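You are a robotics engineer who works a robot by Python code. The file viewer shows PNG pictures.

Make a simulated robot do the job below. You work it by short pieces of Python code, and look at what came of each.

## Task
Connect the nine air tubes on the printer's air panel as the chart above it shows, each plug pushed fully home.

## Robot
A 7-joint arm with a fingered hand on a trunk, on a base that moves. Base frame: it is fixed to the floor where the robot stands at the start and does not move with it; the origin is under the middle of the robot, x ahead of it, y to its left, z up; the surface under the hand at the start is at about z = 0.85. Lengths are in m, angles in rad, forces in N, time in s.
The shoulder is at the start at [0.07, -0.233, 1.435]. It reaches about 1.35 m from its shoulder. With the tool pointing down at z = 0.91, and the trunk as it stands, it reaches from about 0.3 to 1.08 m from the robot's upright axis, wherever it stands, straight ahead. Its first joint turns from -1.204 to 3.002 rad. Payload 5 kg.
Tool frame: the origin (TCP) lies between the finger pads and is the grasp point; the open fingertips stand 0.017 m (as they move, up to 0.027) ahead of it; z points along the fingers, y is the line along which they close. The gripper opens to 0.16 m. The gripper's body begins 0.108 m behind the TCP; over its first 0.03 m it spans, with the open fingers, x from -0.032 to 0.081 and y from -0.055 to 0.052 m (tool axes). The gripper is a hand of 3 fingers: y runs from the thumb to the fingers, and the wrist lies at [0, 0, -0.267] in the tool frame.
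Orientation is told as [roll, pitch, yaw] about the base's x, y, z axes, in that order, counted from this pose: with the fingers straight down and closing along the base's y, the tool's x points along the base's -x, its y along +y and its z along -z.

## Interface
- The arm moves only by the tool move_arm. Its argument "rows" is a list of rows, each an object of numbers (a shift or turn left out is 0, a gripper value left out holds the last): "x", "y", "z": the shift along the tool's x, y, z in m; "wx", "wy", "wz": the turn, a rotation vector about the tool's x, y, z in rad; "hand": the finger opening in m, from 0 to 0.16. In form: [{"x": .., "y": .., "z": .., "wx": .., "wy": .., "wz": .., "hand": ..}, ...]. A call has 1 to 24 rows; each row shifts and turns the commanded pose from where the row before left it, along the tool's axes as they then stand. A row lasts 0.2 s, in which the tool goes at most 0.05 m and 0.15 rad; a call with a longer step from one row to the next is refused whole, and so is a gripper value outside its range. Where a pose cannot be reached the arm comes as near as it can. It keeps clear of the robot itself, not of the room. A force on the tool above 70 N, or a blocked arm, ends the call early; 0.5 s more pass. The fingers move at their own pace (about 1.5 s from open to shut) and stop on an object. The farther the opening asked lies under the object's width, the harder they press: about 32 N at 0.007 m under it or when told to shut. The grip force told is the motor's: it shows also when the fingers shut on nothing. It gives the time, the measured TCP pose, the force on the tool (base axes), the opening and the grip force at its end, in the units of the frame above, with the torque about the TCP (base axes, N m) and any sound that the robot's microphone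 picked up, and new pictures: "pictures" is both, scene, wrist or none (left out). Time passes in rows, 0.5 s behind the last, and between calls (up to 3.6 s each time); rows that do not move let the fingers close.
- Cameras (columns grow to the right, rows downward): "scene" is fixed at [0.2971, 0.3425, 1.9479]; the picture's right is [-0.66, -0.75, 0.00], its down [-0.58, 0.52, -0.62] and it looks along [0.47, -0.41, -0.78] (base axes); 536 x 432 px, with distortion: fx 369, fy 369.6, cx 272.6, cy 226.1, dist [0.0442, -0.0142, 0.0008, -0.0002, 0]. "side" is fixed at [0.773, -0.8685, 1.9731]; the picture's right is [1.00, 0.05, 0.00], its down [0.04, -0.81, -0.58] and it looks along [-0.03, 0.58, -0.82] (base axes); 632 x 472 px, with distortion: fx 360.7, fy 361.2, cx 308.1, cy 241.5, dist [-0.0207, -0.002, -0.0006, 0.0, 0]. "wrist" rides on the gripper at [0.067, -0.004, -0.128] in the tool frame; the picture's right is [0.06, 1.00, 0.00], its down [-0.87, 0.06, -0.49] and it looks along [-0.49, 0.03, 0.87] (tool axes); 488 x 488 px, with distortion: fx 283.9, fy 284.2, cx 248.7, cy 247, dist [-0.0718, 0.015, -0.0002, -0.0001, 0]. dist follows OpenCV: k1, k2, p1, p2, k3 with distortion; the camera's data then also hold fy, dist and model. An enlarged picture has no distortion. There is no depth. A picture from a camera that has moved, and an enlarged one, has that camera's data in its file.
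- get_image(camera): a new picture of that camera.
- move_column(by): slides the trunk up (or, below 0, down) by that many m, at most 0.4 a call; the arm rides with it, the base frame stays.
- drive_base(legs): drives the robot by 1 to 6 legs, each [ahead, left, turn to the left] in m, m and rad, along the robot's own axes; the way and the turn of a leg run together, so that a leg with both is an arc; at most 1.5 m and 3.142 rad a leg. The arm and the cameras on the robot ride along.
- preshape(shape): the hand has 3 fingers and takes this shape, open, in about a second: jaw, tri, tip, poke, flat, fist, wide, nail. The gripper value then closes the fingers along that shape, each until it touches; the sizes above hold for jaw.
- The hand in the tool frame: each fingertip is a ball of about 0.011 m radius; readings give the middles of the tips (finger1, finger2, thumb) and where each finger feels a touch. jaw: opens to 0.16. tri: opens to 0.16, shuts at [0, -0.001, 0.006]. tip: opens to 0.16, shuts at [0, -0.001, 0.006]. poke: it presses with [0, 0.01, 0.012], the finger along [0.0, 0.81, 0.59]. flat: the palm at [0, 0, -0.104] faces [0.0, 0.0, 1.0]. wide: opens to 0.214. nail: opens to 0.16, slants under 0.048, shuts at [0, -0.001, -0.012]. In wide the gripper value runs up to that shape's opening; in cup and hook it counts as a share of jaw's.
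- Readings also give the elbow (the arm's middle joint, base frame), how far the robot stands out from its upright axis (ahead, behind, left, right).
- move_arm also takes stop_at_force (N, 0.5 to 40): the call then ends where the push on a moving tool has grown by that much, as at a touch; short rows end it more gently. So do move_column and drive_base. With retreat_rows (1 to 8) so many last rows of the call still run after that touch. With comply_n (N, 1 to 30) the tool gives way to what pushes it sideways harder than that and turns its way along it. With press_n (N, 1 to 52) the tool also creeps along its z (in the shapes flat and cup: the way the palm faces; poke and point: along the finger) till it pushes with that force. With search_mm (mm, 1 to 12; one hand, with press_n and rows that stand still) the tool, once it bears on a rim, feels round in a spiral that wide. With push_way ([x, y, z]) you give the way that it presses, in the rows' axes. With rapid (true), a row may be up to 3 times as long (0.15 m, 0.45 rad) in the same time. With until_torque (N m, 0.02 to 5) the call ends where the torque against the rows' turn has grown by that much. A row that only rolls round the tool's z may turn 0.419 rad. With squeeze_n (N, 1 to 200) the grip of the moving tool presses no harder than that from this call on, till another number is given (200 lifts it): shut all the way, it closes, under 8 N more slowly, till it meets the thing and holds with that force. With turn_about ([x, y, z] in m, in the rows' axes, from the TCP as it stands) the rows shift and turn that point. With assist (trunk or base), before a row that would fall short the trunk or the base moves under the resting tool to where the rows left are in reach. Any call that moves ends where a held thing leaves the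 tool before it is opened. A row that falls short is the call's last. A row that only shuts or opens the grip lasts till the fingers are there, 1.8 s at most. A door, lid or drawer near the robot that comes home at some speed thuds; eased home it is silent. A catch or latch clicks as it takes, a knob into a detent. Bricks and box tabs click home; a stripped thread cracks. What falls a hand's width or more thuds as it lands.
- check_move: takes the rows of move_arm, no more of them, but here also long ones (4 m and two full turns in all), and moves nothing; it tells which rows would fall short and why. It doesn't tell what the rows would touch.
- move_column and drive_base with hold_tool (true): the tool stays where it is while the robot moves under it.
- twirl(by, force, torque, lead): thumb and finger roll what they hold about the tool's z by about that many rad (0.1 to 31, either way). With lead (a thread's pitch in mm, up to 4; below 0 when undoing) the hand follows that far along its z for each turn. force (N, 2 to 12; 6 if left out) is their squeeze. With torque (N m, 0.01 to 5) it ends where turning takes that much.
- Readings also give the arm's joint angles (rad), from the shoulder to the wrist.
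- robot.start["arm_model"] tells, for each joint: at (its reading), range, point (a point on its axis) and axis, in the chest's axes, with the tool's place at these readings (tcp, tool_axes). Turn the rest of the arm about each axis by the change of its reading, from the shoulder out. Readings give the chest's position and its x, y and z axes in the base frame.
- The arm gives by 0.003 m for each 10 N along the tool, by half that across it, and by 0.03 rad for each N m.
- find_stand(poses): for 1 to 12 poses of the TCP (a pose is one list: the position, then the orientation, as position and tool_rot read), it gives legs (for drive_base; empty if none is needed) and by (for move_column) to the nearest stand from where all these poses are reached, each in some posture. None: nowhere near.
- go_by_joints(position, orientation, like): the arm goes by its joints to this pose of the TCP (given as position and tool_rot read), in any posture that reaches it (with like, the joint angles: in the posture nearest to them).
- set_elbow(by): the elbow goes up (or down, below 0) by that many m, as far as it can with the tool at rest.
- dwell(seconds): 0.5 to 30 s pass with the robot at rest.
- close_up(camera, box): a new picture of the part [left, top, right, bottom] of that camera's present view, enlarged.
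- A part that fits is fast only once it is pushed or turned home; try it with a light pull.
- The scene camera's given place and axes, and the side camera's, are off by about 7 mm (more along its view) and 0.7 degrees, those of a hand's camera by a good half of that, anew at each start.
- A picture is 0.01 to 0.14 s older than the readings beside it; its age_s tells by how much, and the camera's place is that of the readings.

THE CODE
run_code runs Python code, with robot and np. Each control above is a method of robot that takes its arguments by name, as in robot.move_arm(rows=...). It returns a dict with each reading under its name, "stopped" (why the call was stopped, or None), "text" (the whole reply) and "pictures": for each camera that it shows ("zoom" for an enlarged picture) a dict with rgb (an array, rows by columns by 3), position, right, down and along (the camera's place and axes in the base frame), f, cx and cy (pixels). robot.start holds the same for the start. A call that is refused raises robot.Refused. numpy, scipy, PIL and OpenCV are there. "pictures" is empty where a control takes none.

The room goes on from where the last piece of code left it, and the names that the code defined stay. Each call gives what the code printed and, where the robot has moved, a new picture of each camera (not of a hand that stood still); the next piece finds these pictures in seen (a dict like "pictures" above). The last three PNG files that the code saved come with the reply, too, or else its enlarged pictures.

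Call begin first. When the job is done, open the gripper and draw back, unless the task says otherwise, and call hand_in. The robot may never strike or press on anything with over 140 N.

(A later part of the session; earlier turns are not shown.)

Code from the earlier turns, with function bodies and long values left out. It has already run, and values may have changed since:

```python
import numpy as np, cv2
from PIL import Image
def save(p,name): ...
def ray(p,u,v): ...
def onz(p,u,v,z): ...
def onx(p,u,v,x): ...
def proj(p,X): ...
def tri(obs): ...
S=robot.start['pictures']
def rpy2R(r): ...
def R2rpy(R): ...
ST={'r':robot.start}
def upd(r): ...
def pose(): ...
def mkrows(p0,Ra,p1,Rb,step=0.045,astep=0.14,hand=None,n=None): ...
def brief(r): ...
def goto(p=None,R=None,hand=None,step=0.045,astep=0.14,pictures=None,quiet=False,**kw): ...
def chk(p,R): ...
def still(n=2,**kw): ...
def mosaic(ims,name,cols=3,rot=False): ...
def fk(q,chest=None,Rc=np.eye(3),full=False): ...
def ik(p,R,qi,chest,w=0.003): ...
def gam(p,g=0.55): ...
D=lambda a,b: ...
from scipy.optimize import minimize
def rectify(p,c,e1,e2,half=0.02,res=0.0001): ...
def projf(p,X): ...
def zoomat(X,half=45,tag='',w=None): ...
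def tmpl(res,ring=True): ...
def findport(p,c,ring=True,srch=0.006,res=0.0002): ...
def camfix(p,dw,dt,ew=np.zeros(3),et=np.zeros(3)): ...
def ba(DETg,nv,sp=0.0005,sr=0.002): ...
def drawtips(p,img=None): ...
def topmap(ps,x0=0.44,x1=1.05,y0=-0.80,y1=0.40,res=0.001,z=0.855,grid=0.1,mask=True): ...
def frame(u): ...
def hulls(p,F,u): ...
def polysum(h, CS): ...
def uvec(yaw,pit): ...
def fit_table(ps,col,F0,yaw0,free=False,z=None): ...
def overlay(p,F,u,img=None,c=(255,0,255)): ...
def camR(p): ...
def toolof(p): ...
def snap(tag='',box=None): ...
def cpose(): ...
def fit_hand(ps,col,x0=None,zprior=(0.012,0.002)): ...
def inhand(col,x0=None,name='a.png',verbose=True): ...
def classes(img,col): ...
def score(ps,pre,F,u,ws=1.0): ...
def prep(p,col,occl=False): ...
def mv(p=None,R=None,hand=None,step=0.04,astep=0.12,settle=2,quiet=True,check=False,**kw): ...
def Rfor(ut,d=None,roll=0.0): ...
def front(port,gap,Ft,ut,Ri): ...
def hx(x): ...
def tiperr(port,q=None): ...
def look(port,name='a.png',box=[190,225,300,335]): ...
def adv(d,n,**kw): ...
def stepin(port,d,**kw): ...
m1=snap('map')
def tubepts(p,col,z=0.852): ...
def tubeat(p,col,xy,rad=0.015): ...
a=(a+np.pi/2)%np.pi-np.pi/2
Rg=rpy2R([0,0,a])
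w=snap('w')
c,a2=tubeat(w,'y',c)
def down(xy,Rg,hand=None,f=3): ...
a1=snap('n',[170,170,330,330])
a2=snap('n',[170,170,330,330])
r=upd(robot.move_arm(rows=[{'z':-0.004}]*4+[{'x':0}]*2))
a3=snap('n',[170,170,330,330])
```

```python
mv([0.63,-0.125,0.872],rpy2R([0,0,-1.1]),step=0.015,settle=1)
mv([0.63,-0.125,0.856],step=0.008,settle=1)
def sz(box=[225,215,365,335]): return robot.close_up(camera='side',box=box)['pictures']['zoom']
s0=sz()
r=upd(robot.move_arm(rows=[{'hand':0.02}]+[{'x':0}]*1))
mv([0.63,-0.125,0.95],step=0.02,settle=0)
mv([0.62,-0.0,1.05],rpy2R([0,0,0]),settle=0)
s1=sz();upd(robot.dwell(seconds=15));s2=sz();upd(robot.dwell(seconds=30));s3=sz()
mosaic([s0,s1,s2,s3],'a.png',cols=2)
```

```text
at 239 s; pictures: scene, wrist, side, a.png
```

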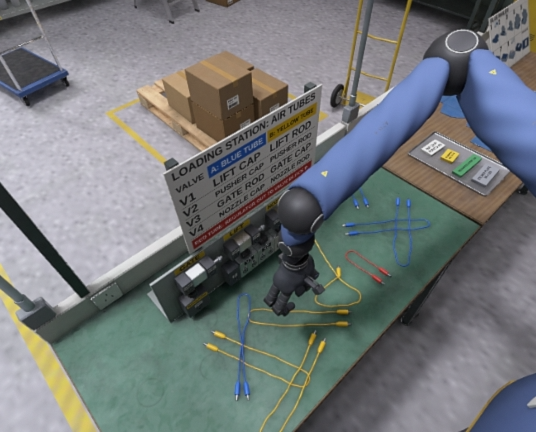

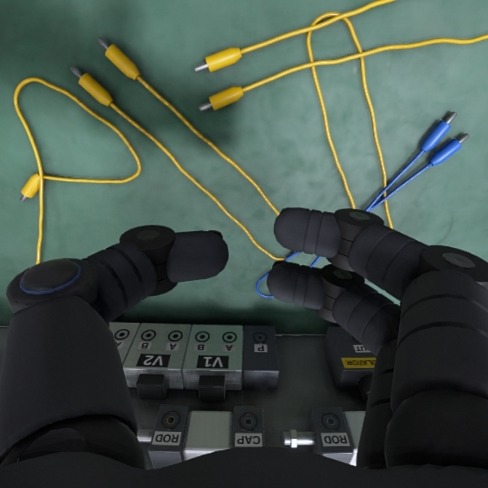

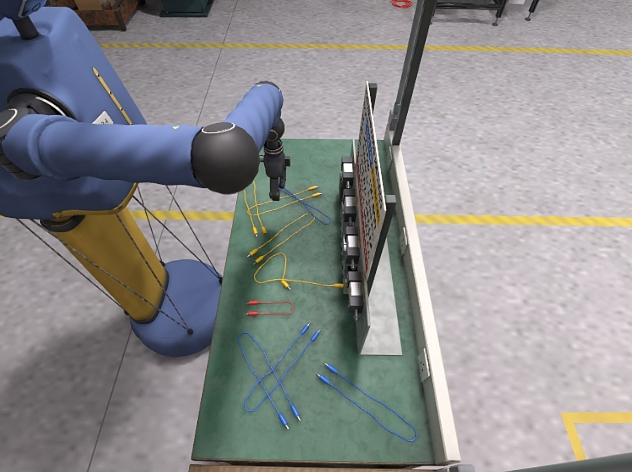

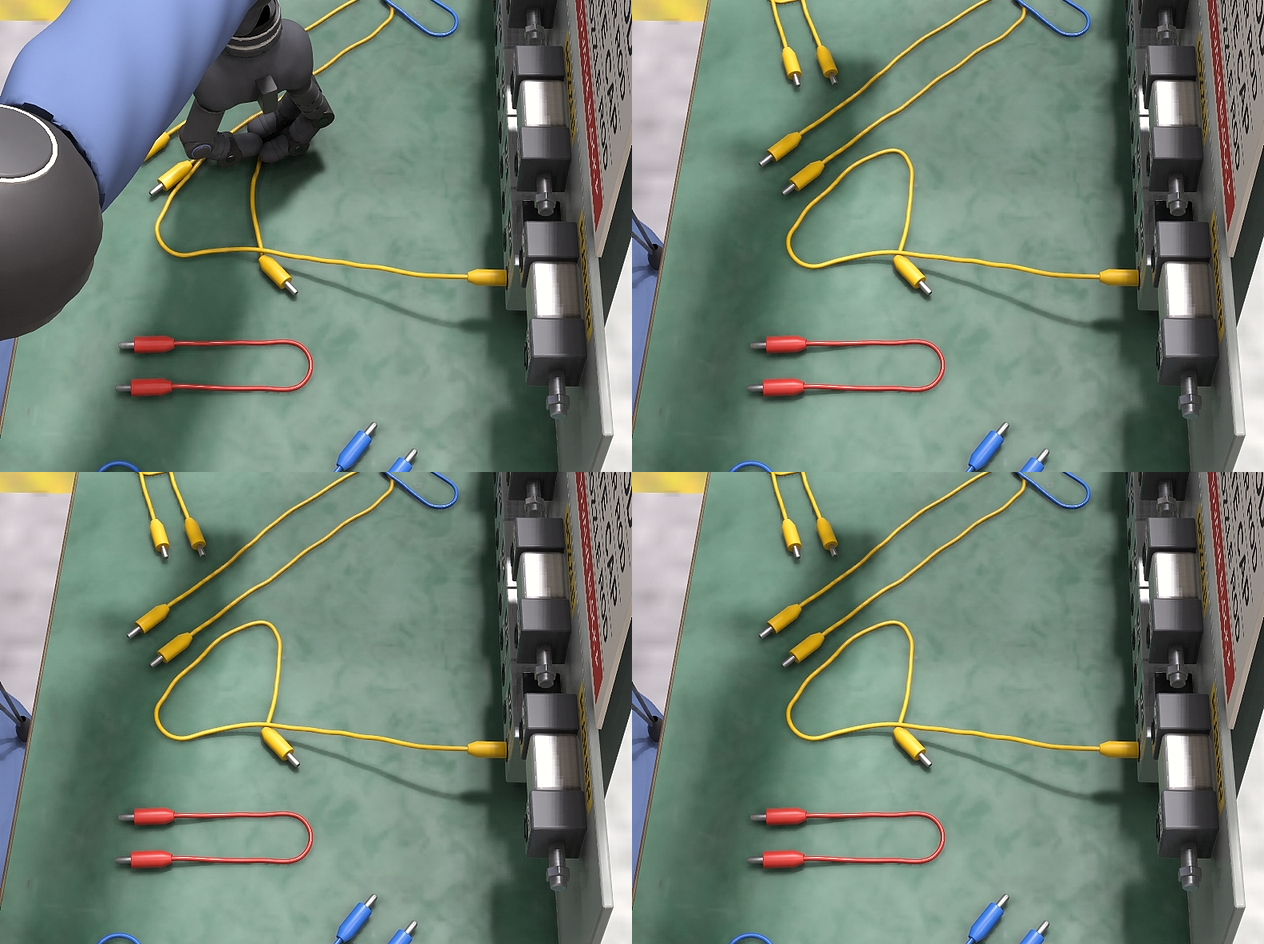

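```python
print([onz(S['scene'],*uv,0.85).round(3) for uv in [(55,345),(100,431),(295,431)]])
TZ=0.8495
def yawof(R): return np.arctan2(-R[1,0],-R[0,0])
def mvyaw(p,yaw,pitch=0.0,hand=None,step=0.04,astep=0.14,settle=2,**kw):
    """move with the yaw going the way that joint 7 allows; yaw is taken mod 2pi"""
    p0,Ra=cpose();e0=R2rpy(Ra);q7=ST['r']['joint angles'][6]
    d=(yaw-e0[2]+np.pi)%(2*np.pi)-np.pi
    cands=sorted([d,d-2*np.pi,d+2*np.pi],key=abs)
    Rb=rpy2R([0,pitch,yaw]);q=np.array(ST['r']['joint angles'])
    qn,_=ik(np.array(p,float),Ra,q,ST['r']['chest position'],w=0)
    d=[c for c in cands if abs(qn[6]-c)<2.85][0]
    n=max(1,int(np.ceil(max(np.linalg.norm(np.array(p)-p0)/step,np.hypot(d,pitch-e0[1])/astep))))
    rows=[];pp,RR=p0,Ra
    for i in range(1,n+1):
        t=i/n;pn=p0+(np.array(p)-p0)*t;Rn=rpy2R([e0[0]*(1-t),e0[1]+(pitch-e0[1])*t,e0[2]+d*t])
        rows+=mkrows(pp,RR,pn,Rn,hand=hand,n=1);pp,RR=pn,Rn
    rows+=[{'x':0}]*settle
    while rows:
        ch,rows=rows[:24],rows[24:];r=upd(robot.move_arm(rows=ch,**kw))
        if r['stopped']: brief(r);break
        if 'out of reach' in r['text']: print('OUT OF REACH',r['joint angles']);break
    return r
def shape(s):
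    if ST['r']['shape']!=s: upd(robot.preshape(shape=s))
def hover(col,F0,psi,h=0.935,name='a.png'):
    u=uvec(psi,0);F0=np.array([F0[0],F0[1],TZ+0.007]);g=F0-0.012*u
    mvyaw([g[0],g[1],max(h,min(cpose()[0][2],0.99))],psi,hand=0.045,settle=0)
    mvyaw([g[0],g[1],h],psi,hand=0.045,settle=3)
    z=zoomat(F0-0.01*u,60);F,u,s=fit_table([z],col,F0,psi)
    img=overlay(z,F,u)
    if name: Image.fromarray(img).save(name)
    print('plug',F,'psi %.3f score %.0f'%(np.arctan2(u[1],u[0]),s));return F,u,s,img
def grab(col,F,u,gap=0.026,s0=0.0255,lift=0.035,dyaw=0.04):
    psi=np.arctan2(u[1],u[0]);Rg=rpy2R([0,0,psi+dyaw]);g=F-s0*u-0.0005*Rg[:,1]
    mv([g[0],g[1],0.89],Rg,hand=gap,step=0.02,settle=2)
    mv([g[0],g[1],0.876],Rg,step=0.01,settle=1)
    upd(robot.move_arm(rows=[{'z':0.002}]*7,stop_at_force=3))
    r=upd(robot.move_arm(rows=[{'x':0}]*4,press_n=4));pz_=cpose()[0]
    print('down',pz_,(pz_-g)[:2],r['force'])
    r=upd(robot.move_arm(rows=[{'hand':0.0}]+[{'x':0}]*3,squeeze_n=12))
    r=upd(robot.move_arm(rows=[{'z':-0.004}]*2+[{'z':-0.007}]*int(round((lift-0.008)/0.007))+[{'x':0}]*2))
    print('gf',r['grip_force'],'tips',r['fingertips'],'touch',r.get('touch'),r['stopped'])
    return held(col)
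def held(col,x0=None):
    Ft,ut,x,p,img,res=inhand(col,x0,name=None);H.update(Ft=Ft,ut=ut,x=x,col=col,p=p,img=img);return img
H={}
shape('jaw')
F,u,s,i1=hover('r',[0.543,-0.333],np.pi)
if s>250:
    i2=grab('r',F,u);mosaic([i1,i2],'a.png',cols=2)
print(ST['r']['joint angles'])
```

```text
[array([1.046, 0.548, 0.85 ]), array([0.742, 0.549, 0.85 ]), array([0.402, 0.171, 0.85 ])]
plug [ 0.5416 -0.3355  0.8565] psi -3.062 score 334
down [ 0.5658 -0.3346  0.8693] [-0.0011 -0.0016] [-0.5, 0.1, 4.3]
gf 4.6 tips [[0.015, 0.0089, 0.0071], [-0.015, 0.0143, 0.0067], [-0.0003, -0.0131, 0.0058]] touch [[0.0083, 0.004, 0.0112], [-0.0154, 0.0065, 0.0118], [0.0003, -0.0052, 0.0111]] None
inhand F [-0.0255  0.0002  0.0155] yaw 0.047 pitch 0.048 tip [-0.0394 -0.0005  0.0162] score 355
[1.609, 0.981, -2.1, 2.131, -1.131, -0.243, -2.175]
at 254 s; pictures: scene, wrist, side, a.png
```

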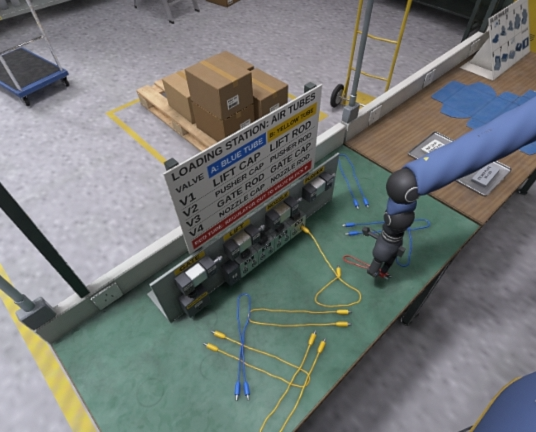

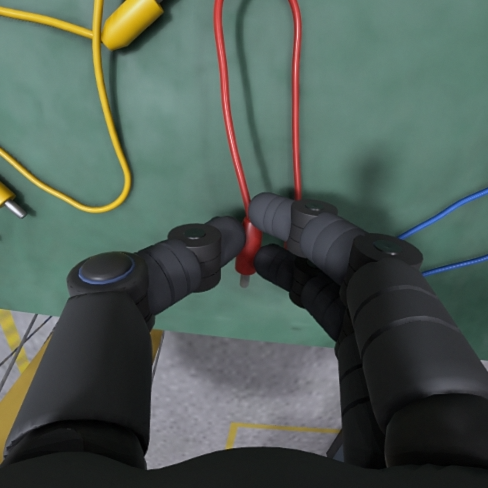

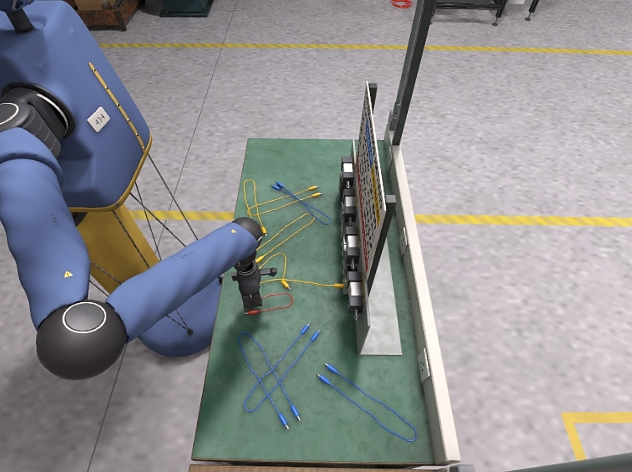

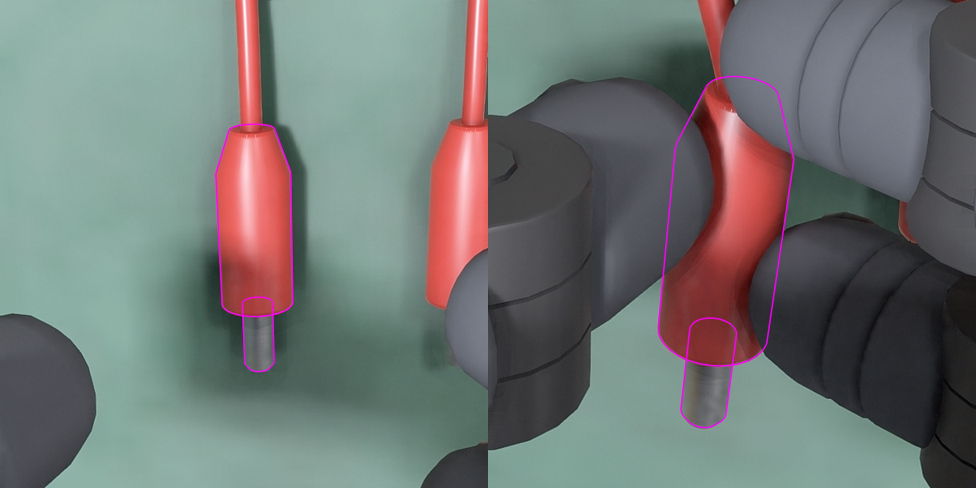

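```python
def place(xy=None,psi=None,up=0.07,gap=0.03):
    p0,Ra=cpose()
    if xy is None: xy=p0[:2]
    if psi is None: psi=R2rpy(Ra)[2]
    mvyaw([xy[0],xy[1],0.881],psi,step=0.02,astep=0.1,settle=1)
    r=upd(robot.move_arm(rows=[{'z':0.002}]*8,stop_at_force=2))
    p0,Ra=cpose();Fw=p0+Ra@H['Ft'];uw=Ra@H['ut']
    upd(robot.move_arm(rows=[{'z':-0.001},{'hand':gap},{'x':0}]))
    upd(robot.move_arm(rows=[{'z':-0.01}]+[{'z':-0.02}]*int(round((up-0.01)/0.02))))
    print('placed',Fw,np.arctan2(uw[1],uw[0]));return Fw,np.arctan2(uw[1],uw[0])
def grab(col,F,u,gap=0.026,s0=0.020,lift=0.035,dyaw=0.05,press=4,sq=12):
    psi=np.arctan2(u[1],u[0]);Rg=rpy2R([0,0,psi+dyaw]);g=F-s0*u-0.0005*Rg[:,1]
    mv([g[0],g[1],0.89],Rg,hand=gap,step=0.02,settle=2)
    mv([g[0],g[1],0.876],Rg,step=0.01,settle=1)
    upd(robot.move_arm(rows=[{'z':0.002}]*7,stop_at_force=3))
    r=upd(robot.move_arm(rows=[{'x':0}]*4,press_n=press));pz_=cpose()[0]
    print('down',pz_,(pz_-g)[:2],r['force'])
    r=upd(robot.move_arm(rows=[{'hand':0.0}]+[{'x':0}]*3,squeeze_n=sq))
    print('shut gf',r['grip_force'],'tips',r['fingertips'],r['force'])
    r=upd(robot.move_arm(rows=[{'z':-0.004}]*2+[{'z':-0.007}]*int(round((lift-0.008)/0.007))+[{'x':0}]*2))
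    print('gf',r['grip_force'],'tips',r['fingertips'],'touch',r.get('touch'),r['stopped'])
    return held(col)
Fw,ps=place()
F,u,s,i1=hover('r',Fw,ps)
if s>250:
    i2=grab('r',F,u);mosaic([i1,i2],'a.png',cols=2)
```

```text
placed [ 0.5411 -0.3377  0.8592] -3.0652737400008268
plug [ 0.54   -0.3379  0.8565] psi -2.932 score 338
down [ 0.5585 -0.3351  0.8679] [-0.001  -0.0019] [-1.1, -0.3, 4.2]
shut gf 5.0 tips [[0.0155, 0.0125, 0.0054], [-0.0152, 0.0132, 0.0054], [-0.0002, -0.0147, 0.005]] [-0.1, -1.0, 2.7]
gf 5.0 tips [[0.0155, 0.0125, 0.0054], [-0.0149, 0.0139, 0.0071], [-0.0005, -0.015, 0.0058]] touch [[0.0134, 0.0047, 0.011], [-0.0138, 0.0068, 0.011], [-0.0014, -0.0063, 0.0097]] None
inhand F [-0.019  -0.0012  0.0124] yaw 0.114 pitch -0.030 tip [-0.0329 -0.0028  0.012 ] score 434
at 270 s; pictures: scene, wrist, side, a.png
```

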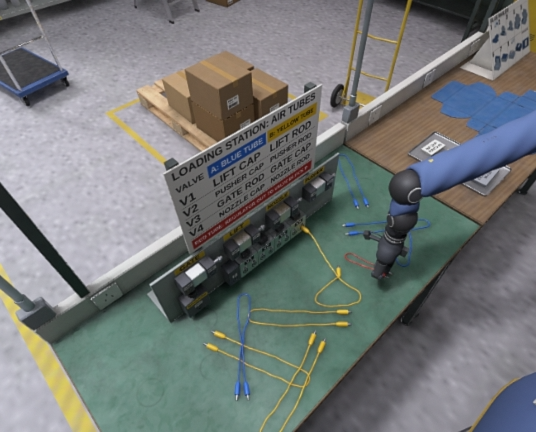

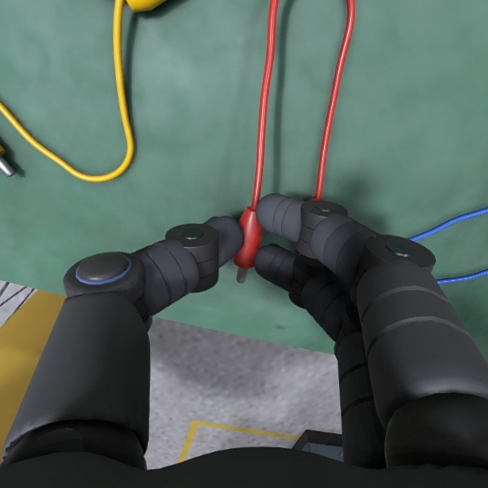

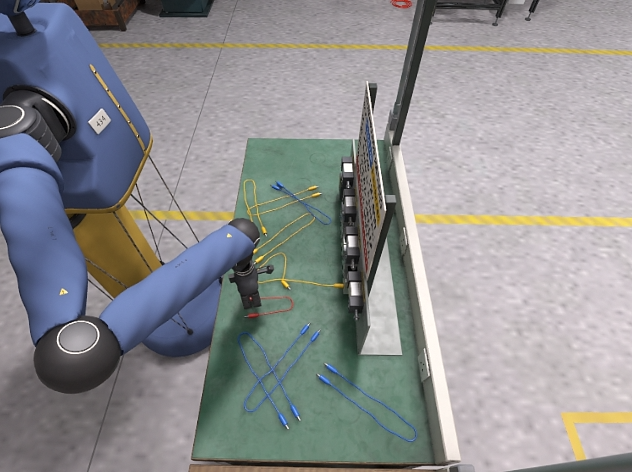

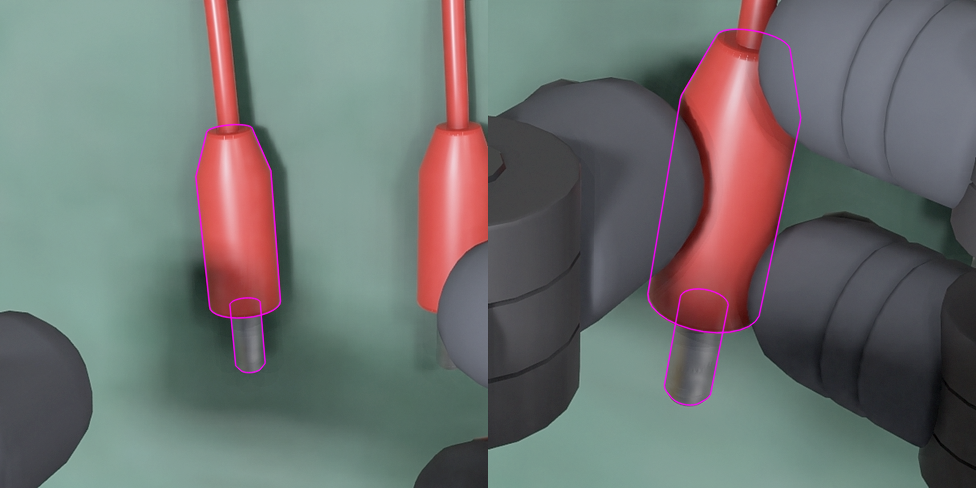

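```python
mvyaw([0.60,-0.35,1.0],2.4,step=0.03,astep=0.1,settle=0);print(ST['r']['joint angles'])
mvyaw([0.64,-0.35,1.1],0.6,step=0.03,astep=0.1,settle=0);print(ST['r']['joint angles'])
p0,Ra=cpose();print(robot.check_move(rows=mkrows(p0,Ra,np.array([0.68,-0.3,1.21]),rpy2R([0,-0.4,0.3]),n=8))['text'])
print(ST['r'].get('touch'),ST['r']['grip_force'])
```

```text
t 271.0 p [0.572, -0.3386, 0.9344] rot [0.0, 0.001, 3.08] F [0.8, -0.2, -0.9] gap 0.0 gf 12.0 stop stopped in row 5: the held thing left the tool; the commanded pose is now the measured one
[1.525, 1.035, -1.88, 2.154, -1.292, -0.216, -1.984]
[2.009, 0.972, -2.094, 2.115, -1.316, 0.113, 0.492]
every row is in reach
fingertips at the last pose, as now bent (base frame): [[0.667, -0.298, 1.2], [0.693, -0.289, 1.211], [0.683, -0.305, 1.208]]
None 11.7
at 277 s; pictures: scene, wrist, side
```

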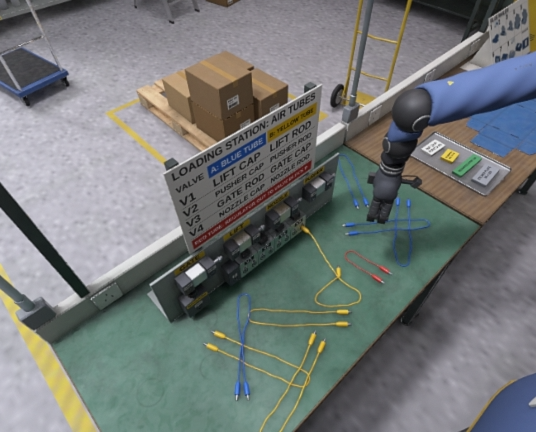

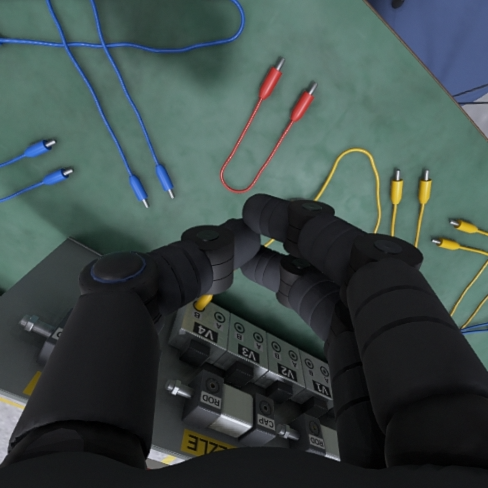

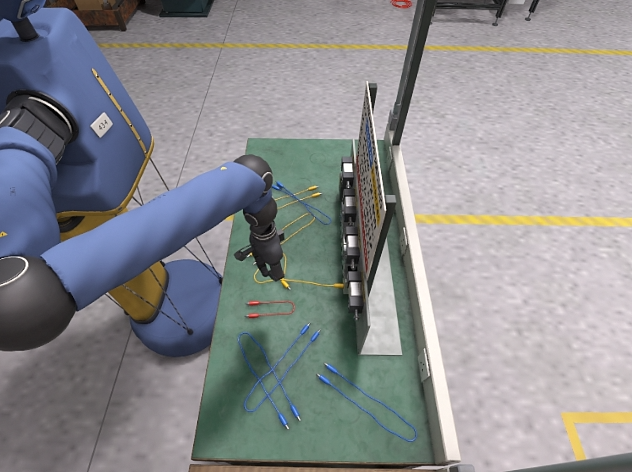

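```python
w=snap('w');F0=onz(w,311,91,0.8565);t0=onz(w,296,117,0.8565);ps=np.arctan2(*(F0-t0)[[1,0]]);print(F0,ps)
shape('nail')
F,u,s,i1=hover('r',F0,ps,h=0.92)
def ngrab(col,F,u,gap=0.024,s0=0.022,lift=0.035,dyaw=0.05,sq=5):
    psi=np.arctan2(u[1],u[0]);Rg=rpy2R([0,0,psi+dyaw]);g=F-s0*u-0.0005*Rg[:,1]
    mv([g[0],g[1],0.885],Rg,hand=gap,step=0.02,settle=2)
    mv([g[0],g[1],0.868],Rg,step=0.01,settle=1)
    upd(robot.move_arm(rows=[{'z':0.002}]*12,stop_at_force=3))
    r=upd(robot.move_arm(rows=[{'x':0}]*4,press_n=3));pz_=cpose()[0]
    print('down',pz_,(pz_-g)[:2],r['force'],r.get('touch'))
    if pz_[2]>0.8535: print('NOT DOWN');return gam(snap('x'))
    r=upd(robot.move_arm(rows=[{'hand':0.0}]+[{'x':0}]*3,squeeze_n=sq,press_n=3))
    print('shut gf',r['grip_force'],'tips',r['fingertips'],r['force'],r.get('touch'))
    r=upd(robot.move_arm(rows=[{'z':-0.004}]*2+[{'z':-0.007}]*int(round((lift-0.008)/0.007))+[{'x':0}]*2))
    print('gf',r['grip_force'],'tips',r['fingertips'],'touch',r.get('touch'),r['stopped'])
    return gam(snap('x',[190,200,310,320]))
if s>250:
    i2=ngrab('r',F,u);mosaic([i1,i2],'a.png',cols=2)
```

```text
[ 0.5387 -0.3347  0.8565] -2.9807998037498753
plug [ 0.5422 -0.3355  0.8565] psi -3.020 score 385
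down [ 0.5638 -0.3317  0.8553] [-0.0002  0.0006] [-0.1, 0.9, 1.4] [None, [-0.0152, 0.0466, -0.0081], None]
NOT DOWN
at 290 s; pictures: scene, wrist, side, a.png
```

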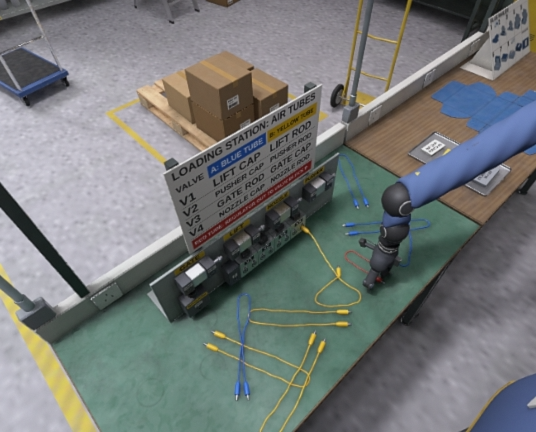

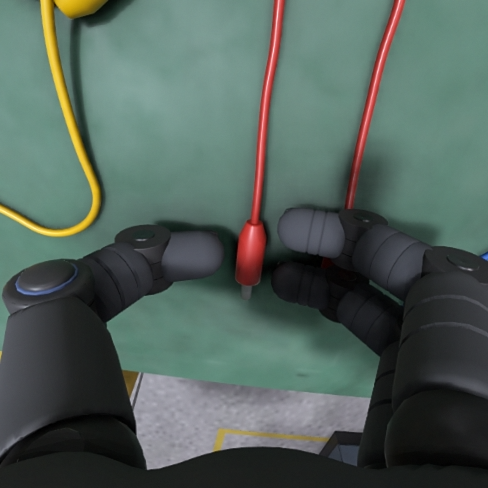

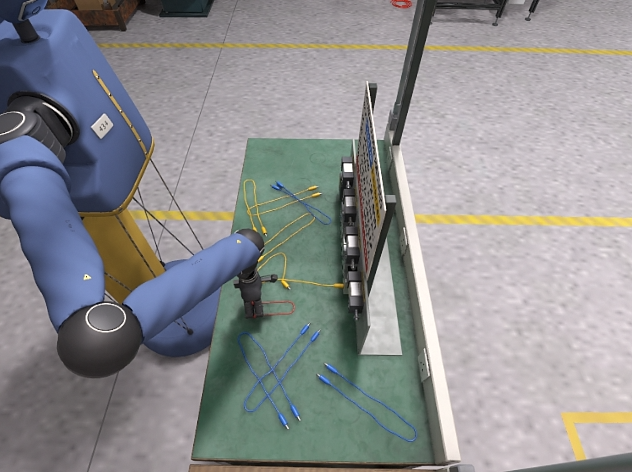

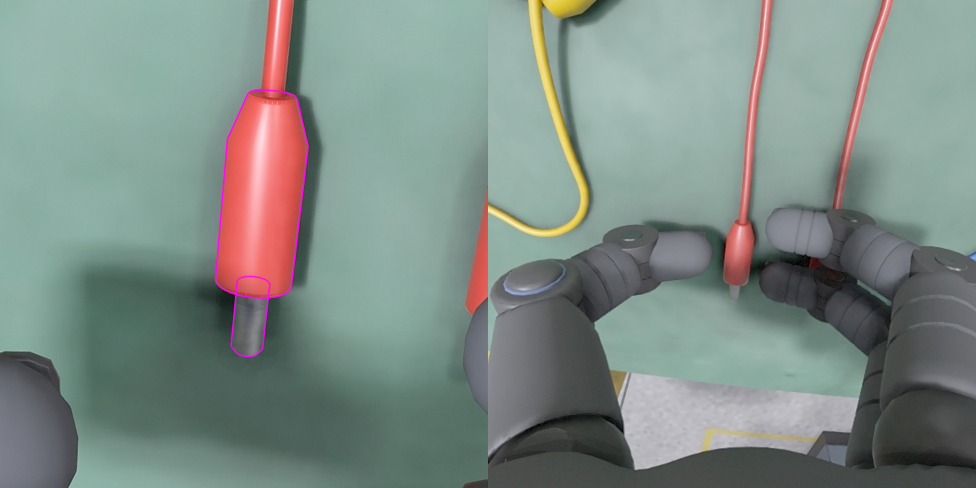

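```python
r=upd(robot.move_arm(rows=[{'hand':0.0}]+[{'x':0}]*3,squeeze_n=5));print('shut gf',r['grip_force'],'tips',r['fingertips'],r['force'],r.get('touch'))
a1=gam(snap('x',[190,200,310,320]))
r=upd(robot.move_arm(rows=[{'z':-0.004}]*3+[{'x':0}]*2));print('gf',r['grip_force'],'tips',r['fingertips'],r['force'],r.get('touch'),r['stopped'])
a2=gam(snap('x',[190,200,310,320]));mosaic([a1,a2],'a.png',cols=2)
```

```text
shut gf 5.1 tips [[0.0148, 0.0105, -0.012], [-0.0153, 0.013, -0.0119], [0.0003, -0.0155, -0.0131]] [1.2, 1.3, 3.2] [[0.0093, 0.0042, -0.0018], [-0.0152, 0.0404, -0.007], [-0.004, -0.0083, -0.002]]
gf 4.8 tips [[0.0148, 0.0105, -0.012], [-0.0153, 0.013, -0.0119], [0.0003, -0.0155, -0.0131]] [-0.5, -0.4, 0.4] [[0.0092, 0.0036, -0.0026], [-0.0111, 0.0044, -0.0012], [-0.0041, -0.0082, -0.0018]] None
at 293 s; pictures: scene, wrist, side, a.png
```

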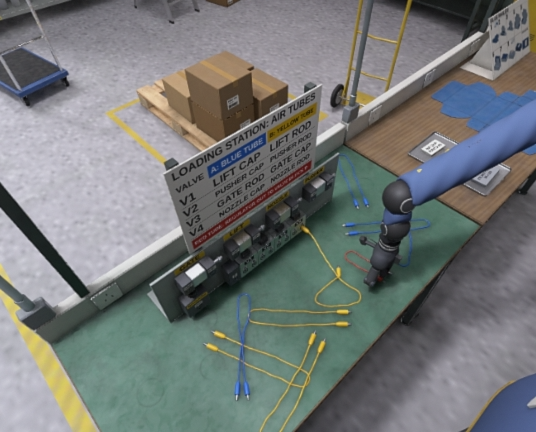

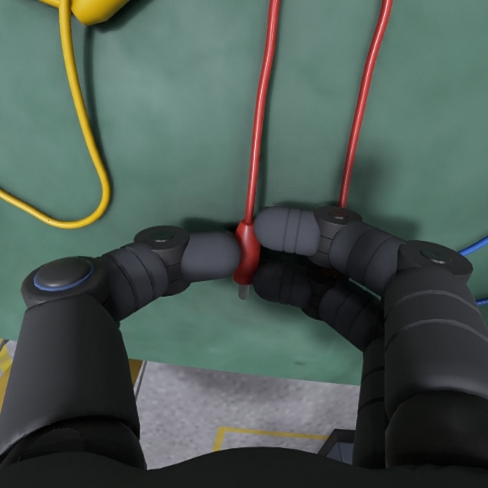

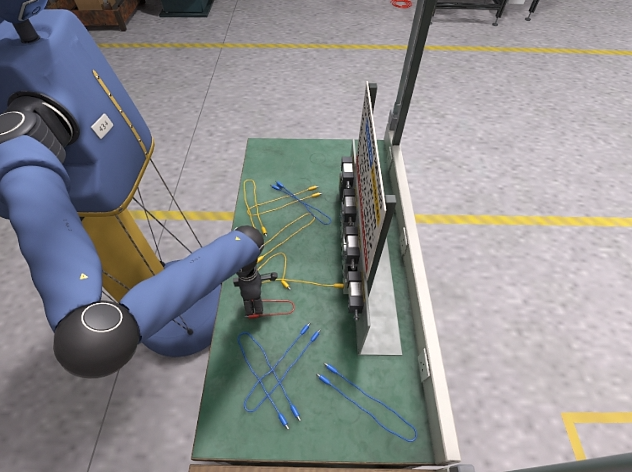

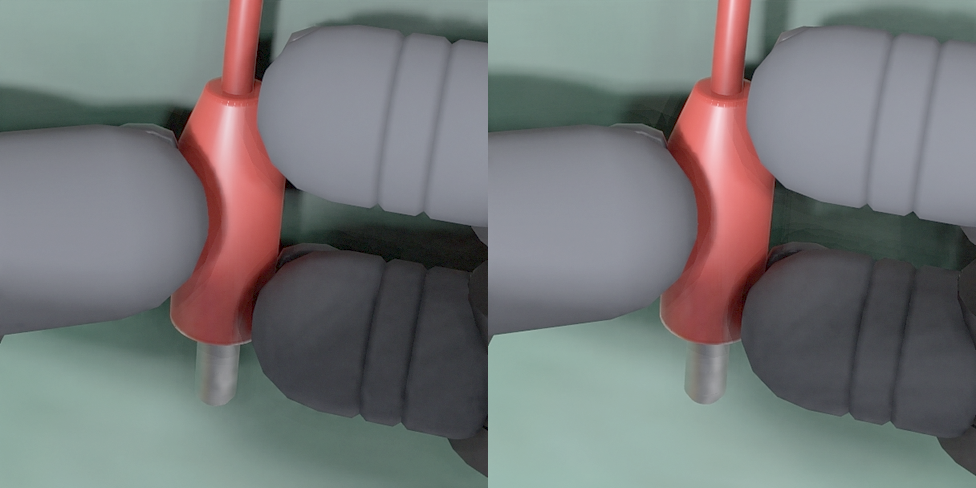

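```python
p0,Ra=cpose()
mv(p0-0.03*Ra[:,1]+[0,0,0.0],step=0.01)
r=upd(robot.move_arm(rows=[{'z':0.002}]*8,stop_at_force=2));brief(r)
r=upd(robot.move_arm(rows=[{'hand':0.024},{'x':0}]))
upd(robot.move_arm(rows=[{'z':0.002}]*6,stop_at_force=3))
r=upd(robot.move_arm(rows=[{'x':0}]*4,press_n=3));brief(r);print(r.get('touch'))
a0=gam(snap('x',[190,200,310,320]))
r=upd(robot.move_arm(rows=[{'hand':0.0}]+[{'x':0}]*3,squeeze_n=5,press_n=3));print('shut gf',r['grip_force'],'tips',r['fingertips'],r['force'],r.get('touch'))
a1=gam(snap('x',[190,200,310,320]))
r=upd(robot.move_arm(rows=[{'z':-0.004}]*4+[{'x':0}]*2));print('gf',r['grip_force'],'tips',r['fingertips'],r['force'],r.get('touch'),r['stopped'])
a2=gam(snap('x',[190,200,310,320]))
r=upd(robot.move_arm(rows=[{'hand':0.0}]+[{'x':0}]*5,squeeze_n=20));print('gf',r['grip_force'],'tips',r['fingertips'],r['force'],r.get('touch'),r['stopped'])
a3=gam(snap('x',[190,200,310,320]))
mosaic([a0,a1,a2,a3],'a.png',cols=2)
```

```text
t 296.7 p [0.5594, -0.3014, 0.8559] rot [0.001, -0.003, -2.975] F [-0.4, -0.2, 0.1] gap 0.0044 gf 4.6 stop stopped in row 7: the force on the tool changed by as much as was asked; the commanded pose now lies on the row's line, as far along as the tool got
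t 301.1 p [0.5585, -0.3021, 0.8474] rot [0.001, -0.003, -2.975] F [-0.2, 0.1, 2.5] gap 0.024 gf 0.0 stop None
[[0.0174, 0.0193, -0.0016], [-0.0139, 0.0182, -0.0007], [0.0004, -0.024, -0.0019]]
shut gf 5.0 tips [[0.0158, 0.0127, -0.0125], [-0.0145, 0.0134, -0.012], [-0.0001, -0.0168, -0.0138]] [0.1, -1.4, 4.4] [[0.0131, 0.0088, -0.0059], [-0.0135, 0.0079, -0.0057], [-0.0005, -0.0089, -0.0102]]
gf 3.7 tips [[0.0158, 0.0127, -0.0125], [-0.0149, 0.0131, -0.0114], [0.001, -0.0166, -0.0131]] [0.6, -0.2, -0.9] [[0.0122, 0.005, -0.0099], [-0.0139, 0.0044, -0.0091], [-0.0019, -0.0063, -0.0103]] None
gf 14.7 tips [[0.0158, 0.0127, -0.0125], [-0.0149, 0.0114, -0.0128], [0.0004, -0.0159, -0.014]] [1.7, -0.4, -0.4] [[0.0106, 0.0051, -0.0101], [-0.0144, 0.0037, -0.0091], [-0.0012, -0.0067, -0.0113]] None
at 307 s; pictures: scene, wrist, side, a.png
```

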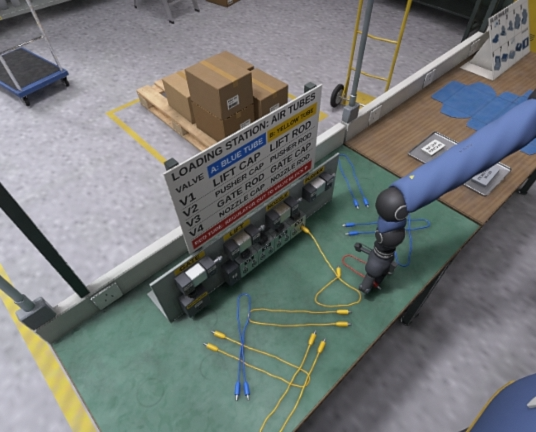

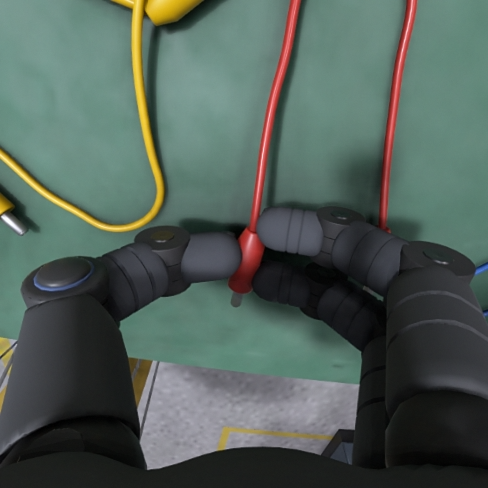

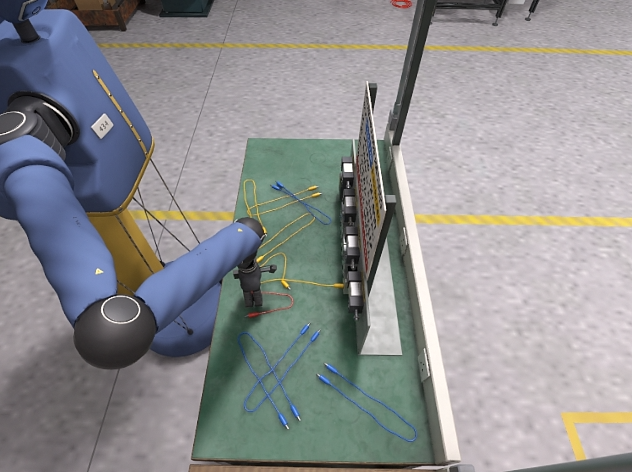

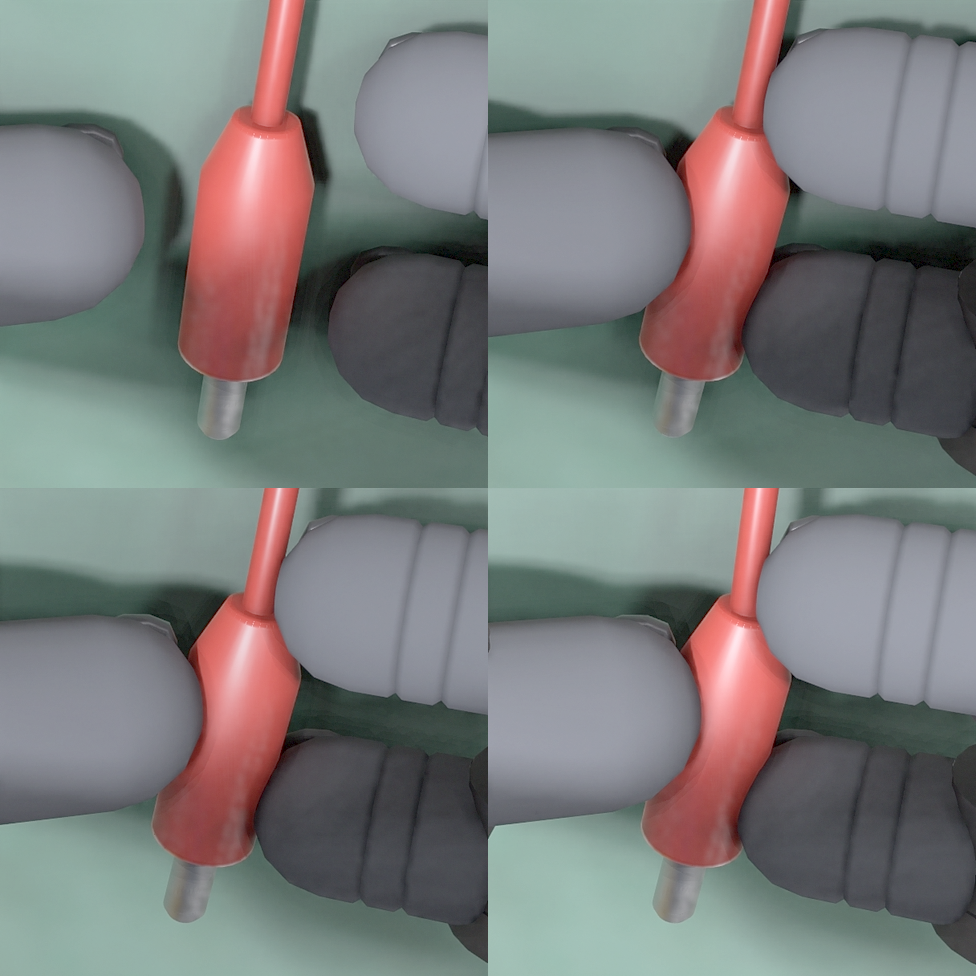

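```python
def fit_hand(ps,col,x0=None,zprior=(-0.009,0.002)):
    pre=[prep(p,col,True) for p in ps];tcp,R=ps[0]['tcp'],ps[0]['R']
    def cost(x):
        Ft,ut=hx(x);zc=(Ft-0.018*ut)[2]
        return -score(ps,pre,tcp+R@Ft,R@ut)+0.5*((zc-zprior[0])/zprior[1])**2+0.5*(x[4]/50/0.15)**2
    res=[];z=zprior[0]*1000
    for st in ([x0] if x0 is not None else [])+[[-24,-3,z,6,0],[-21,0,z,2,4],[-26,-5,z,9,-4]]:
        st=np.array(st,float)
        for it in range(2):
            s=minimize(cost,st,method='Nelder-Mead',options=dict(initial_simplex=np.vstack([st,st+(3 if it==0 else 1)*np.eye(5)]),xatol=0.02,fatol=0.01));st=s.x
        res.append(s)
    best=min(res,key=lambda s:s.fun);Ft,ut=hx(best.x)
    return Ft,ut,best,res
def inhand(col,x0=None,name='a.png',verbose=True,zp=None):
    p=snap('inhand',[190,210,305,325])
    Ft,ut,best,res=fit_hand([p],col,x0,zp or ((-0.009,0.002) if ST['r']['shape']=='nail' else (0.012,0.002)))
    if verbose: print('inhand F',Ft,'yaw %.3f pitch %.3f'%(best.x[3]/50,best.x[4]/50),'tip',Ft+0.014*ut,'score %.0f'%-best.fun)
    img=overlay(p,p['tcp']+p['R']@Ft,p['R']@ut)
    if name: Image.fromarray(img).save(name)
    return Ft,ut,best.x,p,img,res
i1=held('r')
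def ok(r):
    if r['stopped'] or 'out of reach' in r['text']: raise RuntimeError(str(r['stopped'])+' '+r['text'])
    return r
ok(mvyaw([0.60,-0.35,0.97],2.4,step=0.025,astep=0.1,settle=0));print(ST['r']['joint angles'])
ok(mvyaw([0.64,-0.35,1.05],0.6,step=0.025,astep=0.1,settle=1));print(ST['r']['joint angles'])
i2=held('r',H['x']);print(ST['r'].get('touch'),ST['r']['grip_force'])
ok(mvyaw([0.68,-0.33,1.2],0.3,pitch=-0.4,step=0.025,astep=0.1,settle=1));print(ST['r']['joint angles'])
mosaic([i1,i2],'a.png',cols=2)
```

```text
inhand F [-0.0195 -0.0031 -0.0097] yaw 0.163 pitch 0.017 tip [-0.0333 -0.0053 -0.0095] score 547
[1.724, 1.012, -2.026, 2.131, -1.258, -0.099, -1.318]
[1.871, 0.984, -2.03, 2.091, -1.304, 0.033, 0.471]
inhand F [-0.022  -0.0032 -0.0072] yaw 0.174 pitch -0.037 tip [-0.0358 -0.0056 -0.0077] score 476
[[0.0109, 0.0065, -0.0081], [-0.0135, 0.0045, -0.0098], [-0.0017, -0.0058, -0.0111]] 14.1
[2.039, 1.126, -1.887, 2.251, -1.262, -0.072, 0.817]
at 320 s; pictures: scene, wrist, side, a.png
```

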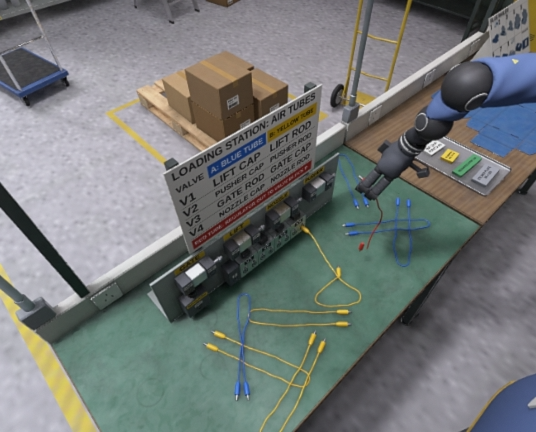

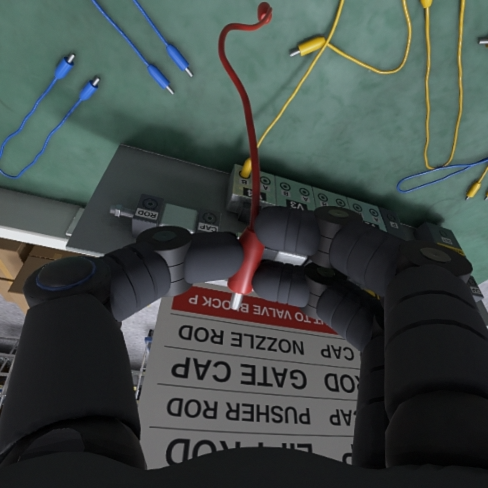

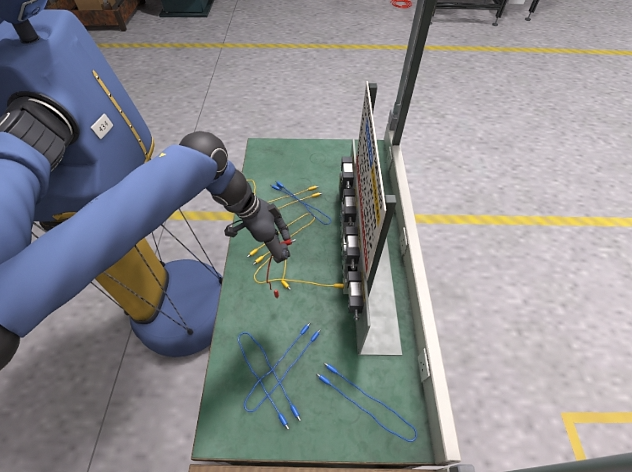

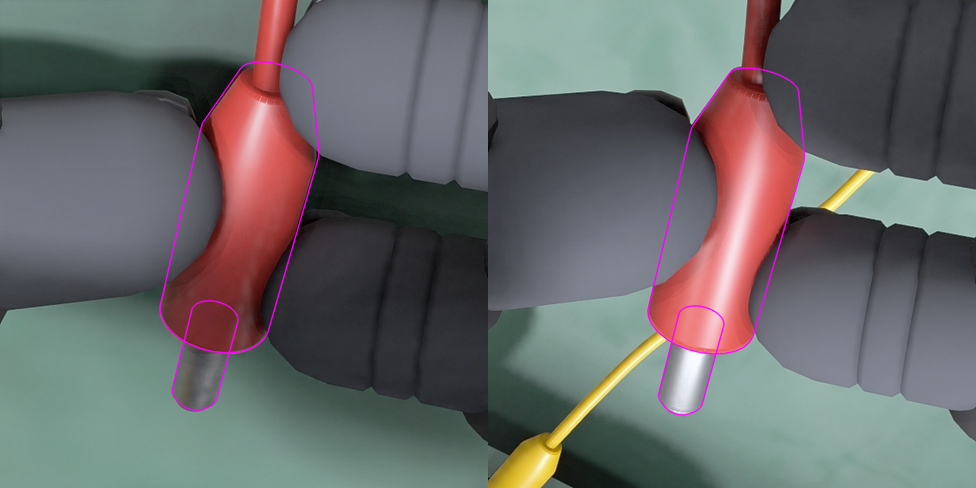

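```python
p0,Ra=cpose();print(robot.check_move(rows=mkrows(p0,Ra,np.array([0.60,0.42,1.2]),rpy2R([0,-0.3,0.1]),n=12))['text'])
ok(mvyaw([0.66,0.0,1.2],0.2,pitch=-0.35,step=0.025,settle=0));print(ST['r']['joint angles'],ST['r']['elbow'])
ok(mvyaw([0.60,0.42,1.2],0.1,pitch=-0.3,step=0.025,settle=4));print(ST['r']['joint angles'],ST['r']['elbow'])
ok(mvyaw([0.60,0.42,1.12],0.1,pitch=-0.1,step=0.015,settle=2))
```

```text
every row is in reach
fingertips at the last pose, as now bent (base frame): [[0.584, 0.428, 1.204], [0.612, 0.431, 1.213], [0.6, 0.403, 1.21]]
[2.047, 0.421, -1.876, 2.215, -1.234, -0.075, 1.581] [0.5441, -0.429, 1.6666]
[2.066, -0.367, -1.787, 1.557, -1.262, 0.176, 1.834] [0.5219, 0.0022, 1.6711]
at 338 s; pictures: scene, wrist, side
```

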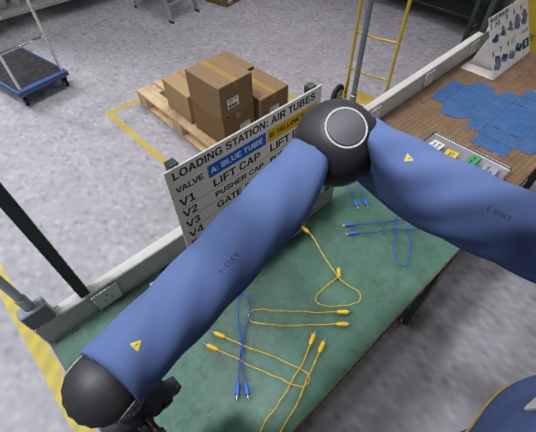

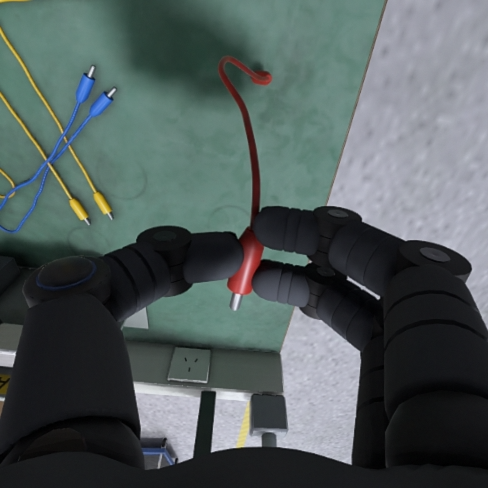

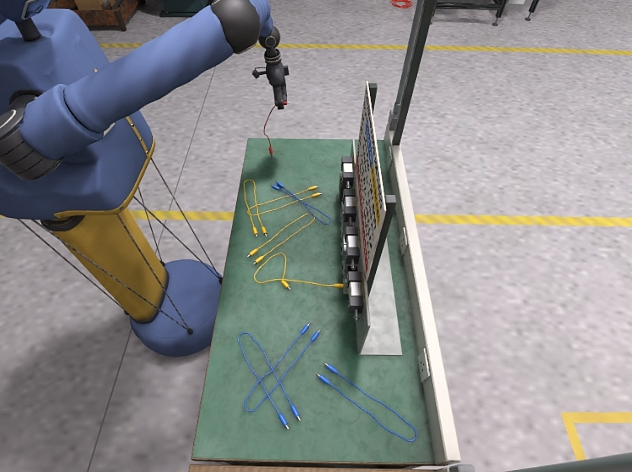

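```python
def nplace(xy=None,psi=None,up=0.08,gap=0.028):
    p0,Ra=cpose()
    if xy is None: xy=p0[:2]
    if psi is None: psi=R2rpy(Ra)[2]
    mvyaw([xy[0],xy[1],0.868],psi,step=0.02,astep=0.1,settle=1)
    r=upd(robot.move_arm(rows=[{'z':0.002}]*12,stop_at_force=2))
    p0,Ra=cpose();Fw=p0+Ra@H['Ft'];uw=Ra@H['ut']
    upd(robot.move_arm(rows=[{'z':-0.001},{'hand':gap},{'x':0}]))
    upd(robot.move_arm(rows=[{'z':-0.005}]*2+[{'z':-0.01}]+[{'z':-0.02}]*int(round((up-0.02)/0.02))))
    print('placed',p0,Fw,np.arctan2(uw[1],uw[0]));return Fw,np.arctan2(uw[1],uw[0])
for p_ in [[0.61,0.39,1.08],[0.67,0.385,1.03],[0.73,0.38,0.96],[0.77,0.38,0.90]]:
    ok(mvyaw(p_,0.15,step=0.015,settle=0))
RED=nplace()
mvyaw([0.66,0.2,1.05],0,pitch=0.1,hand=0.16,settle=3);m=snap('map');Image.fromarray(topmap([m],y0=-0.1,y1=0.55,x1=0.95)).save('a.png')
```

```text
placed [0.7691 0.381  0.8506] [0.7913 0.3811 0.8578] -0.021154818187376186
at 359 s; pictures: scene, wrist, side, a.png
```

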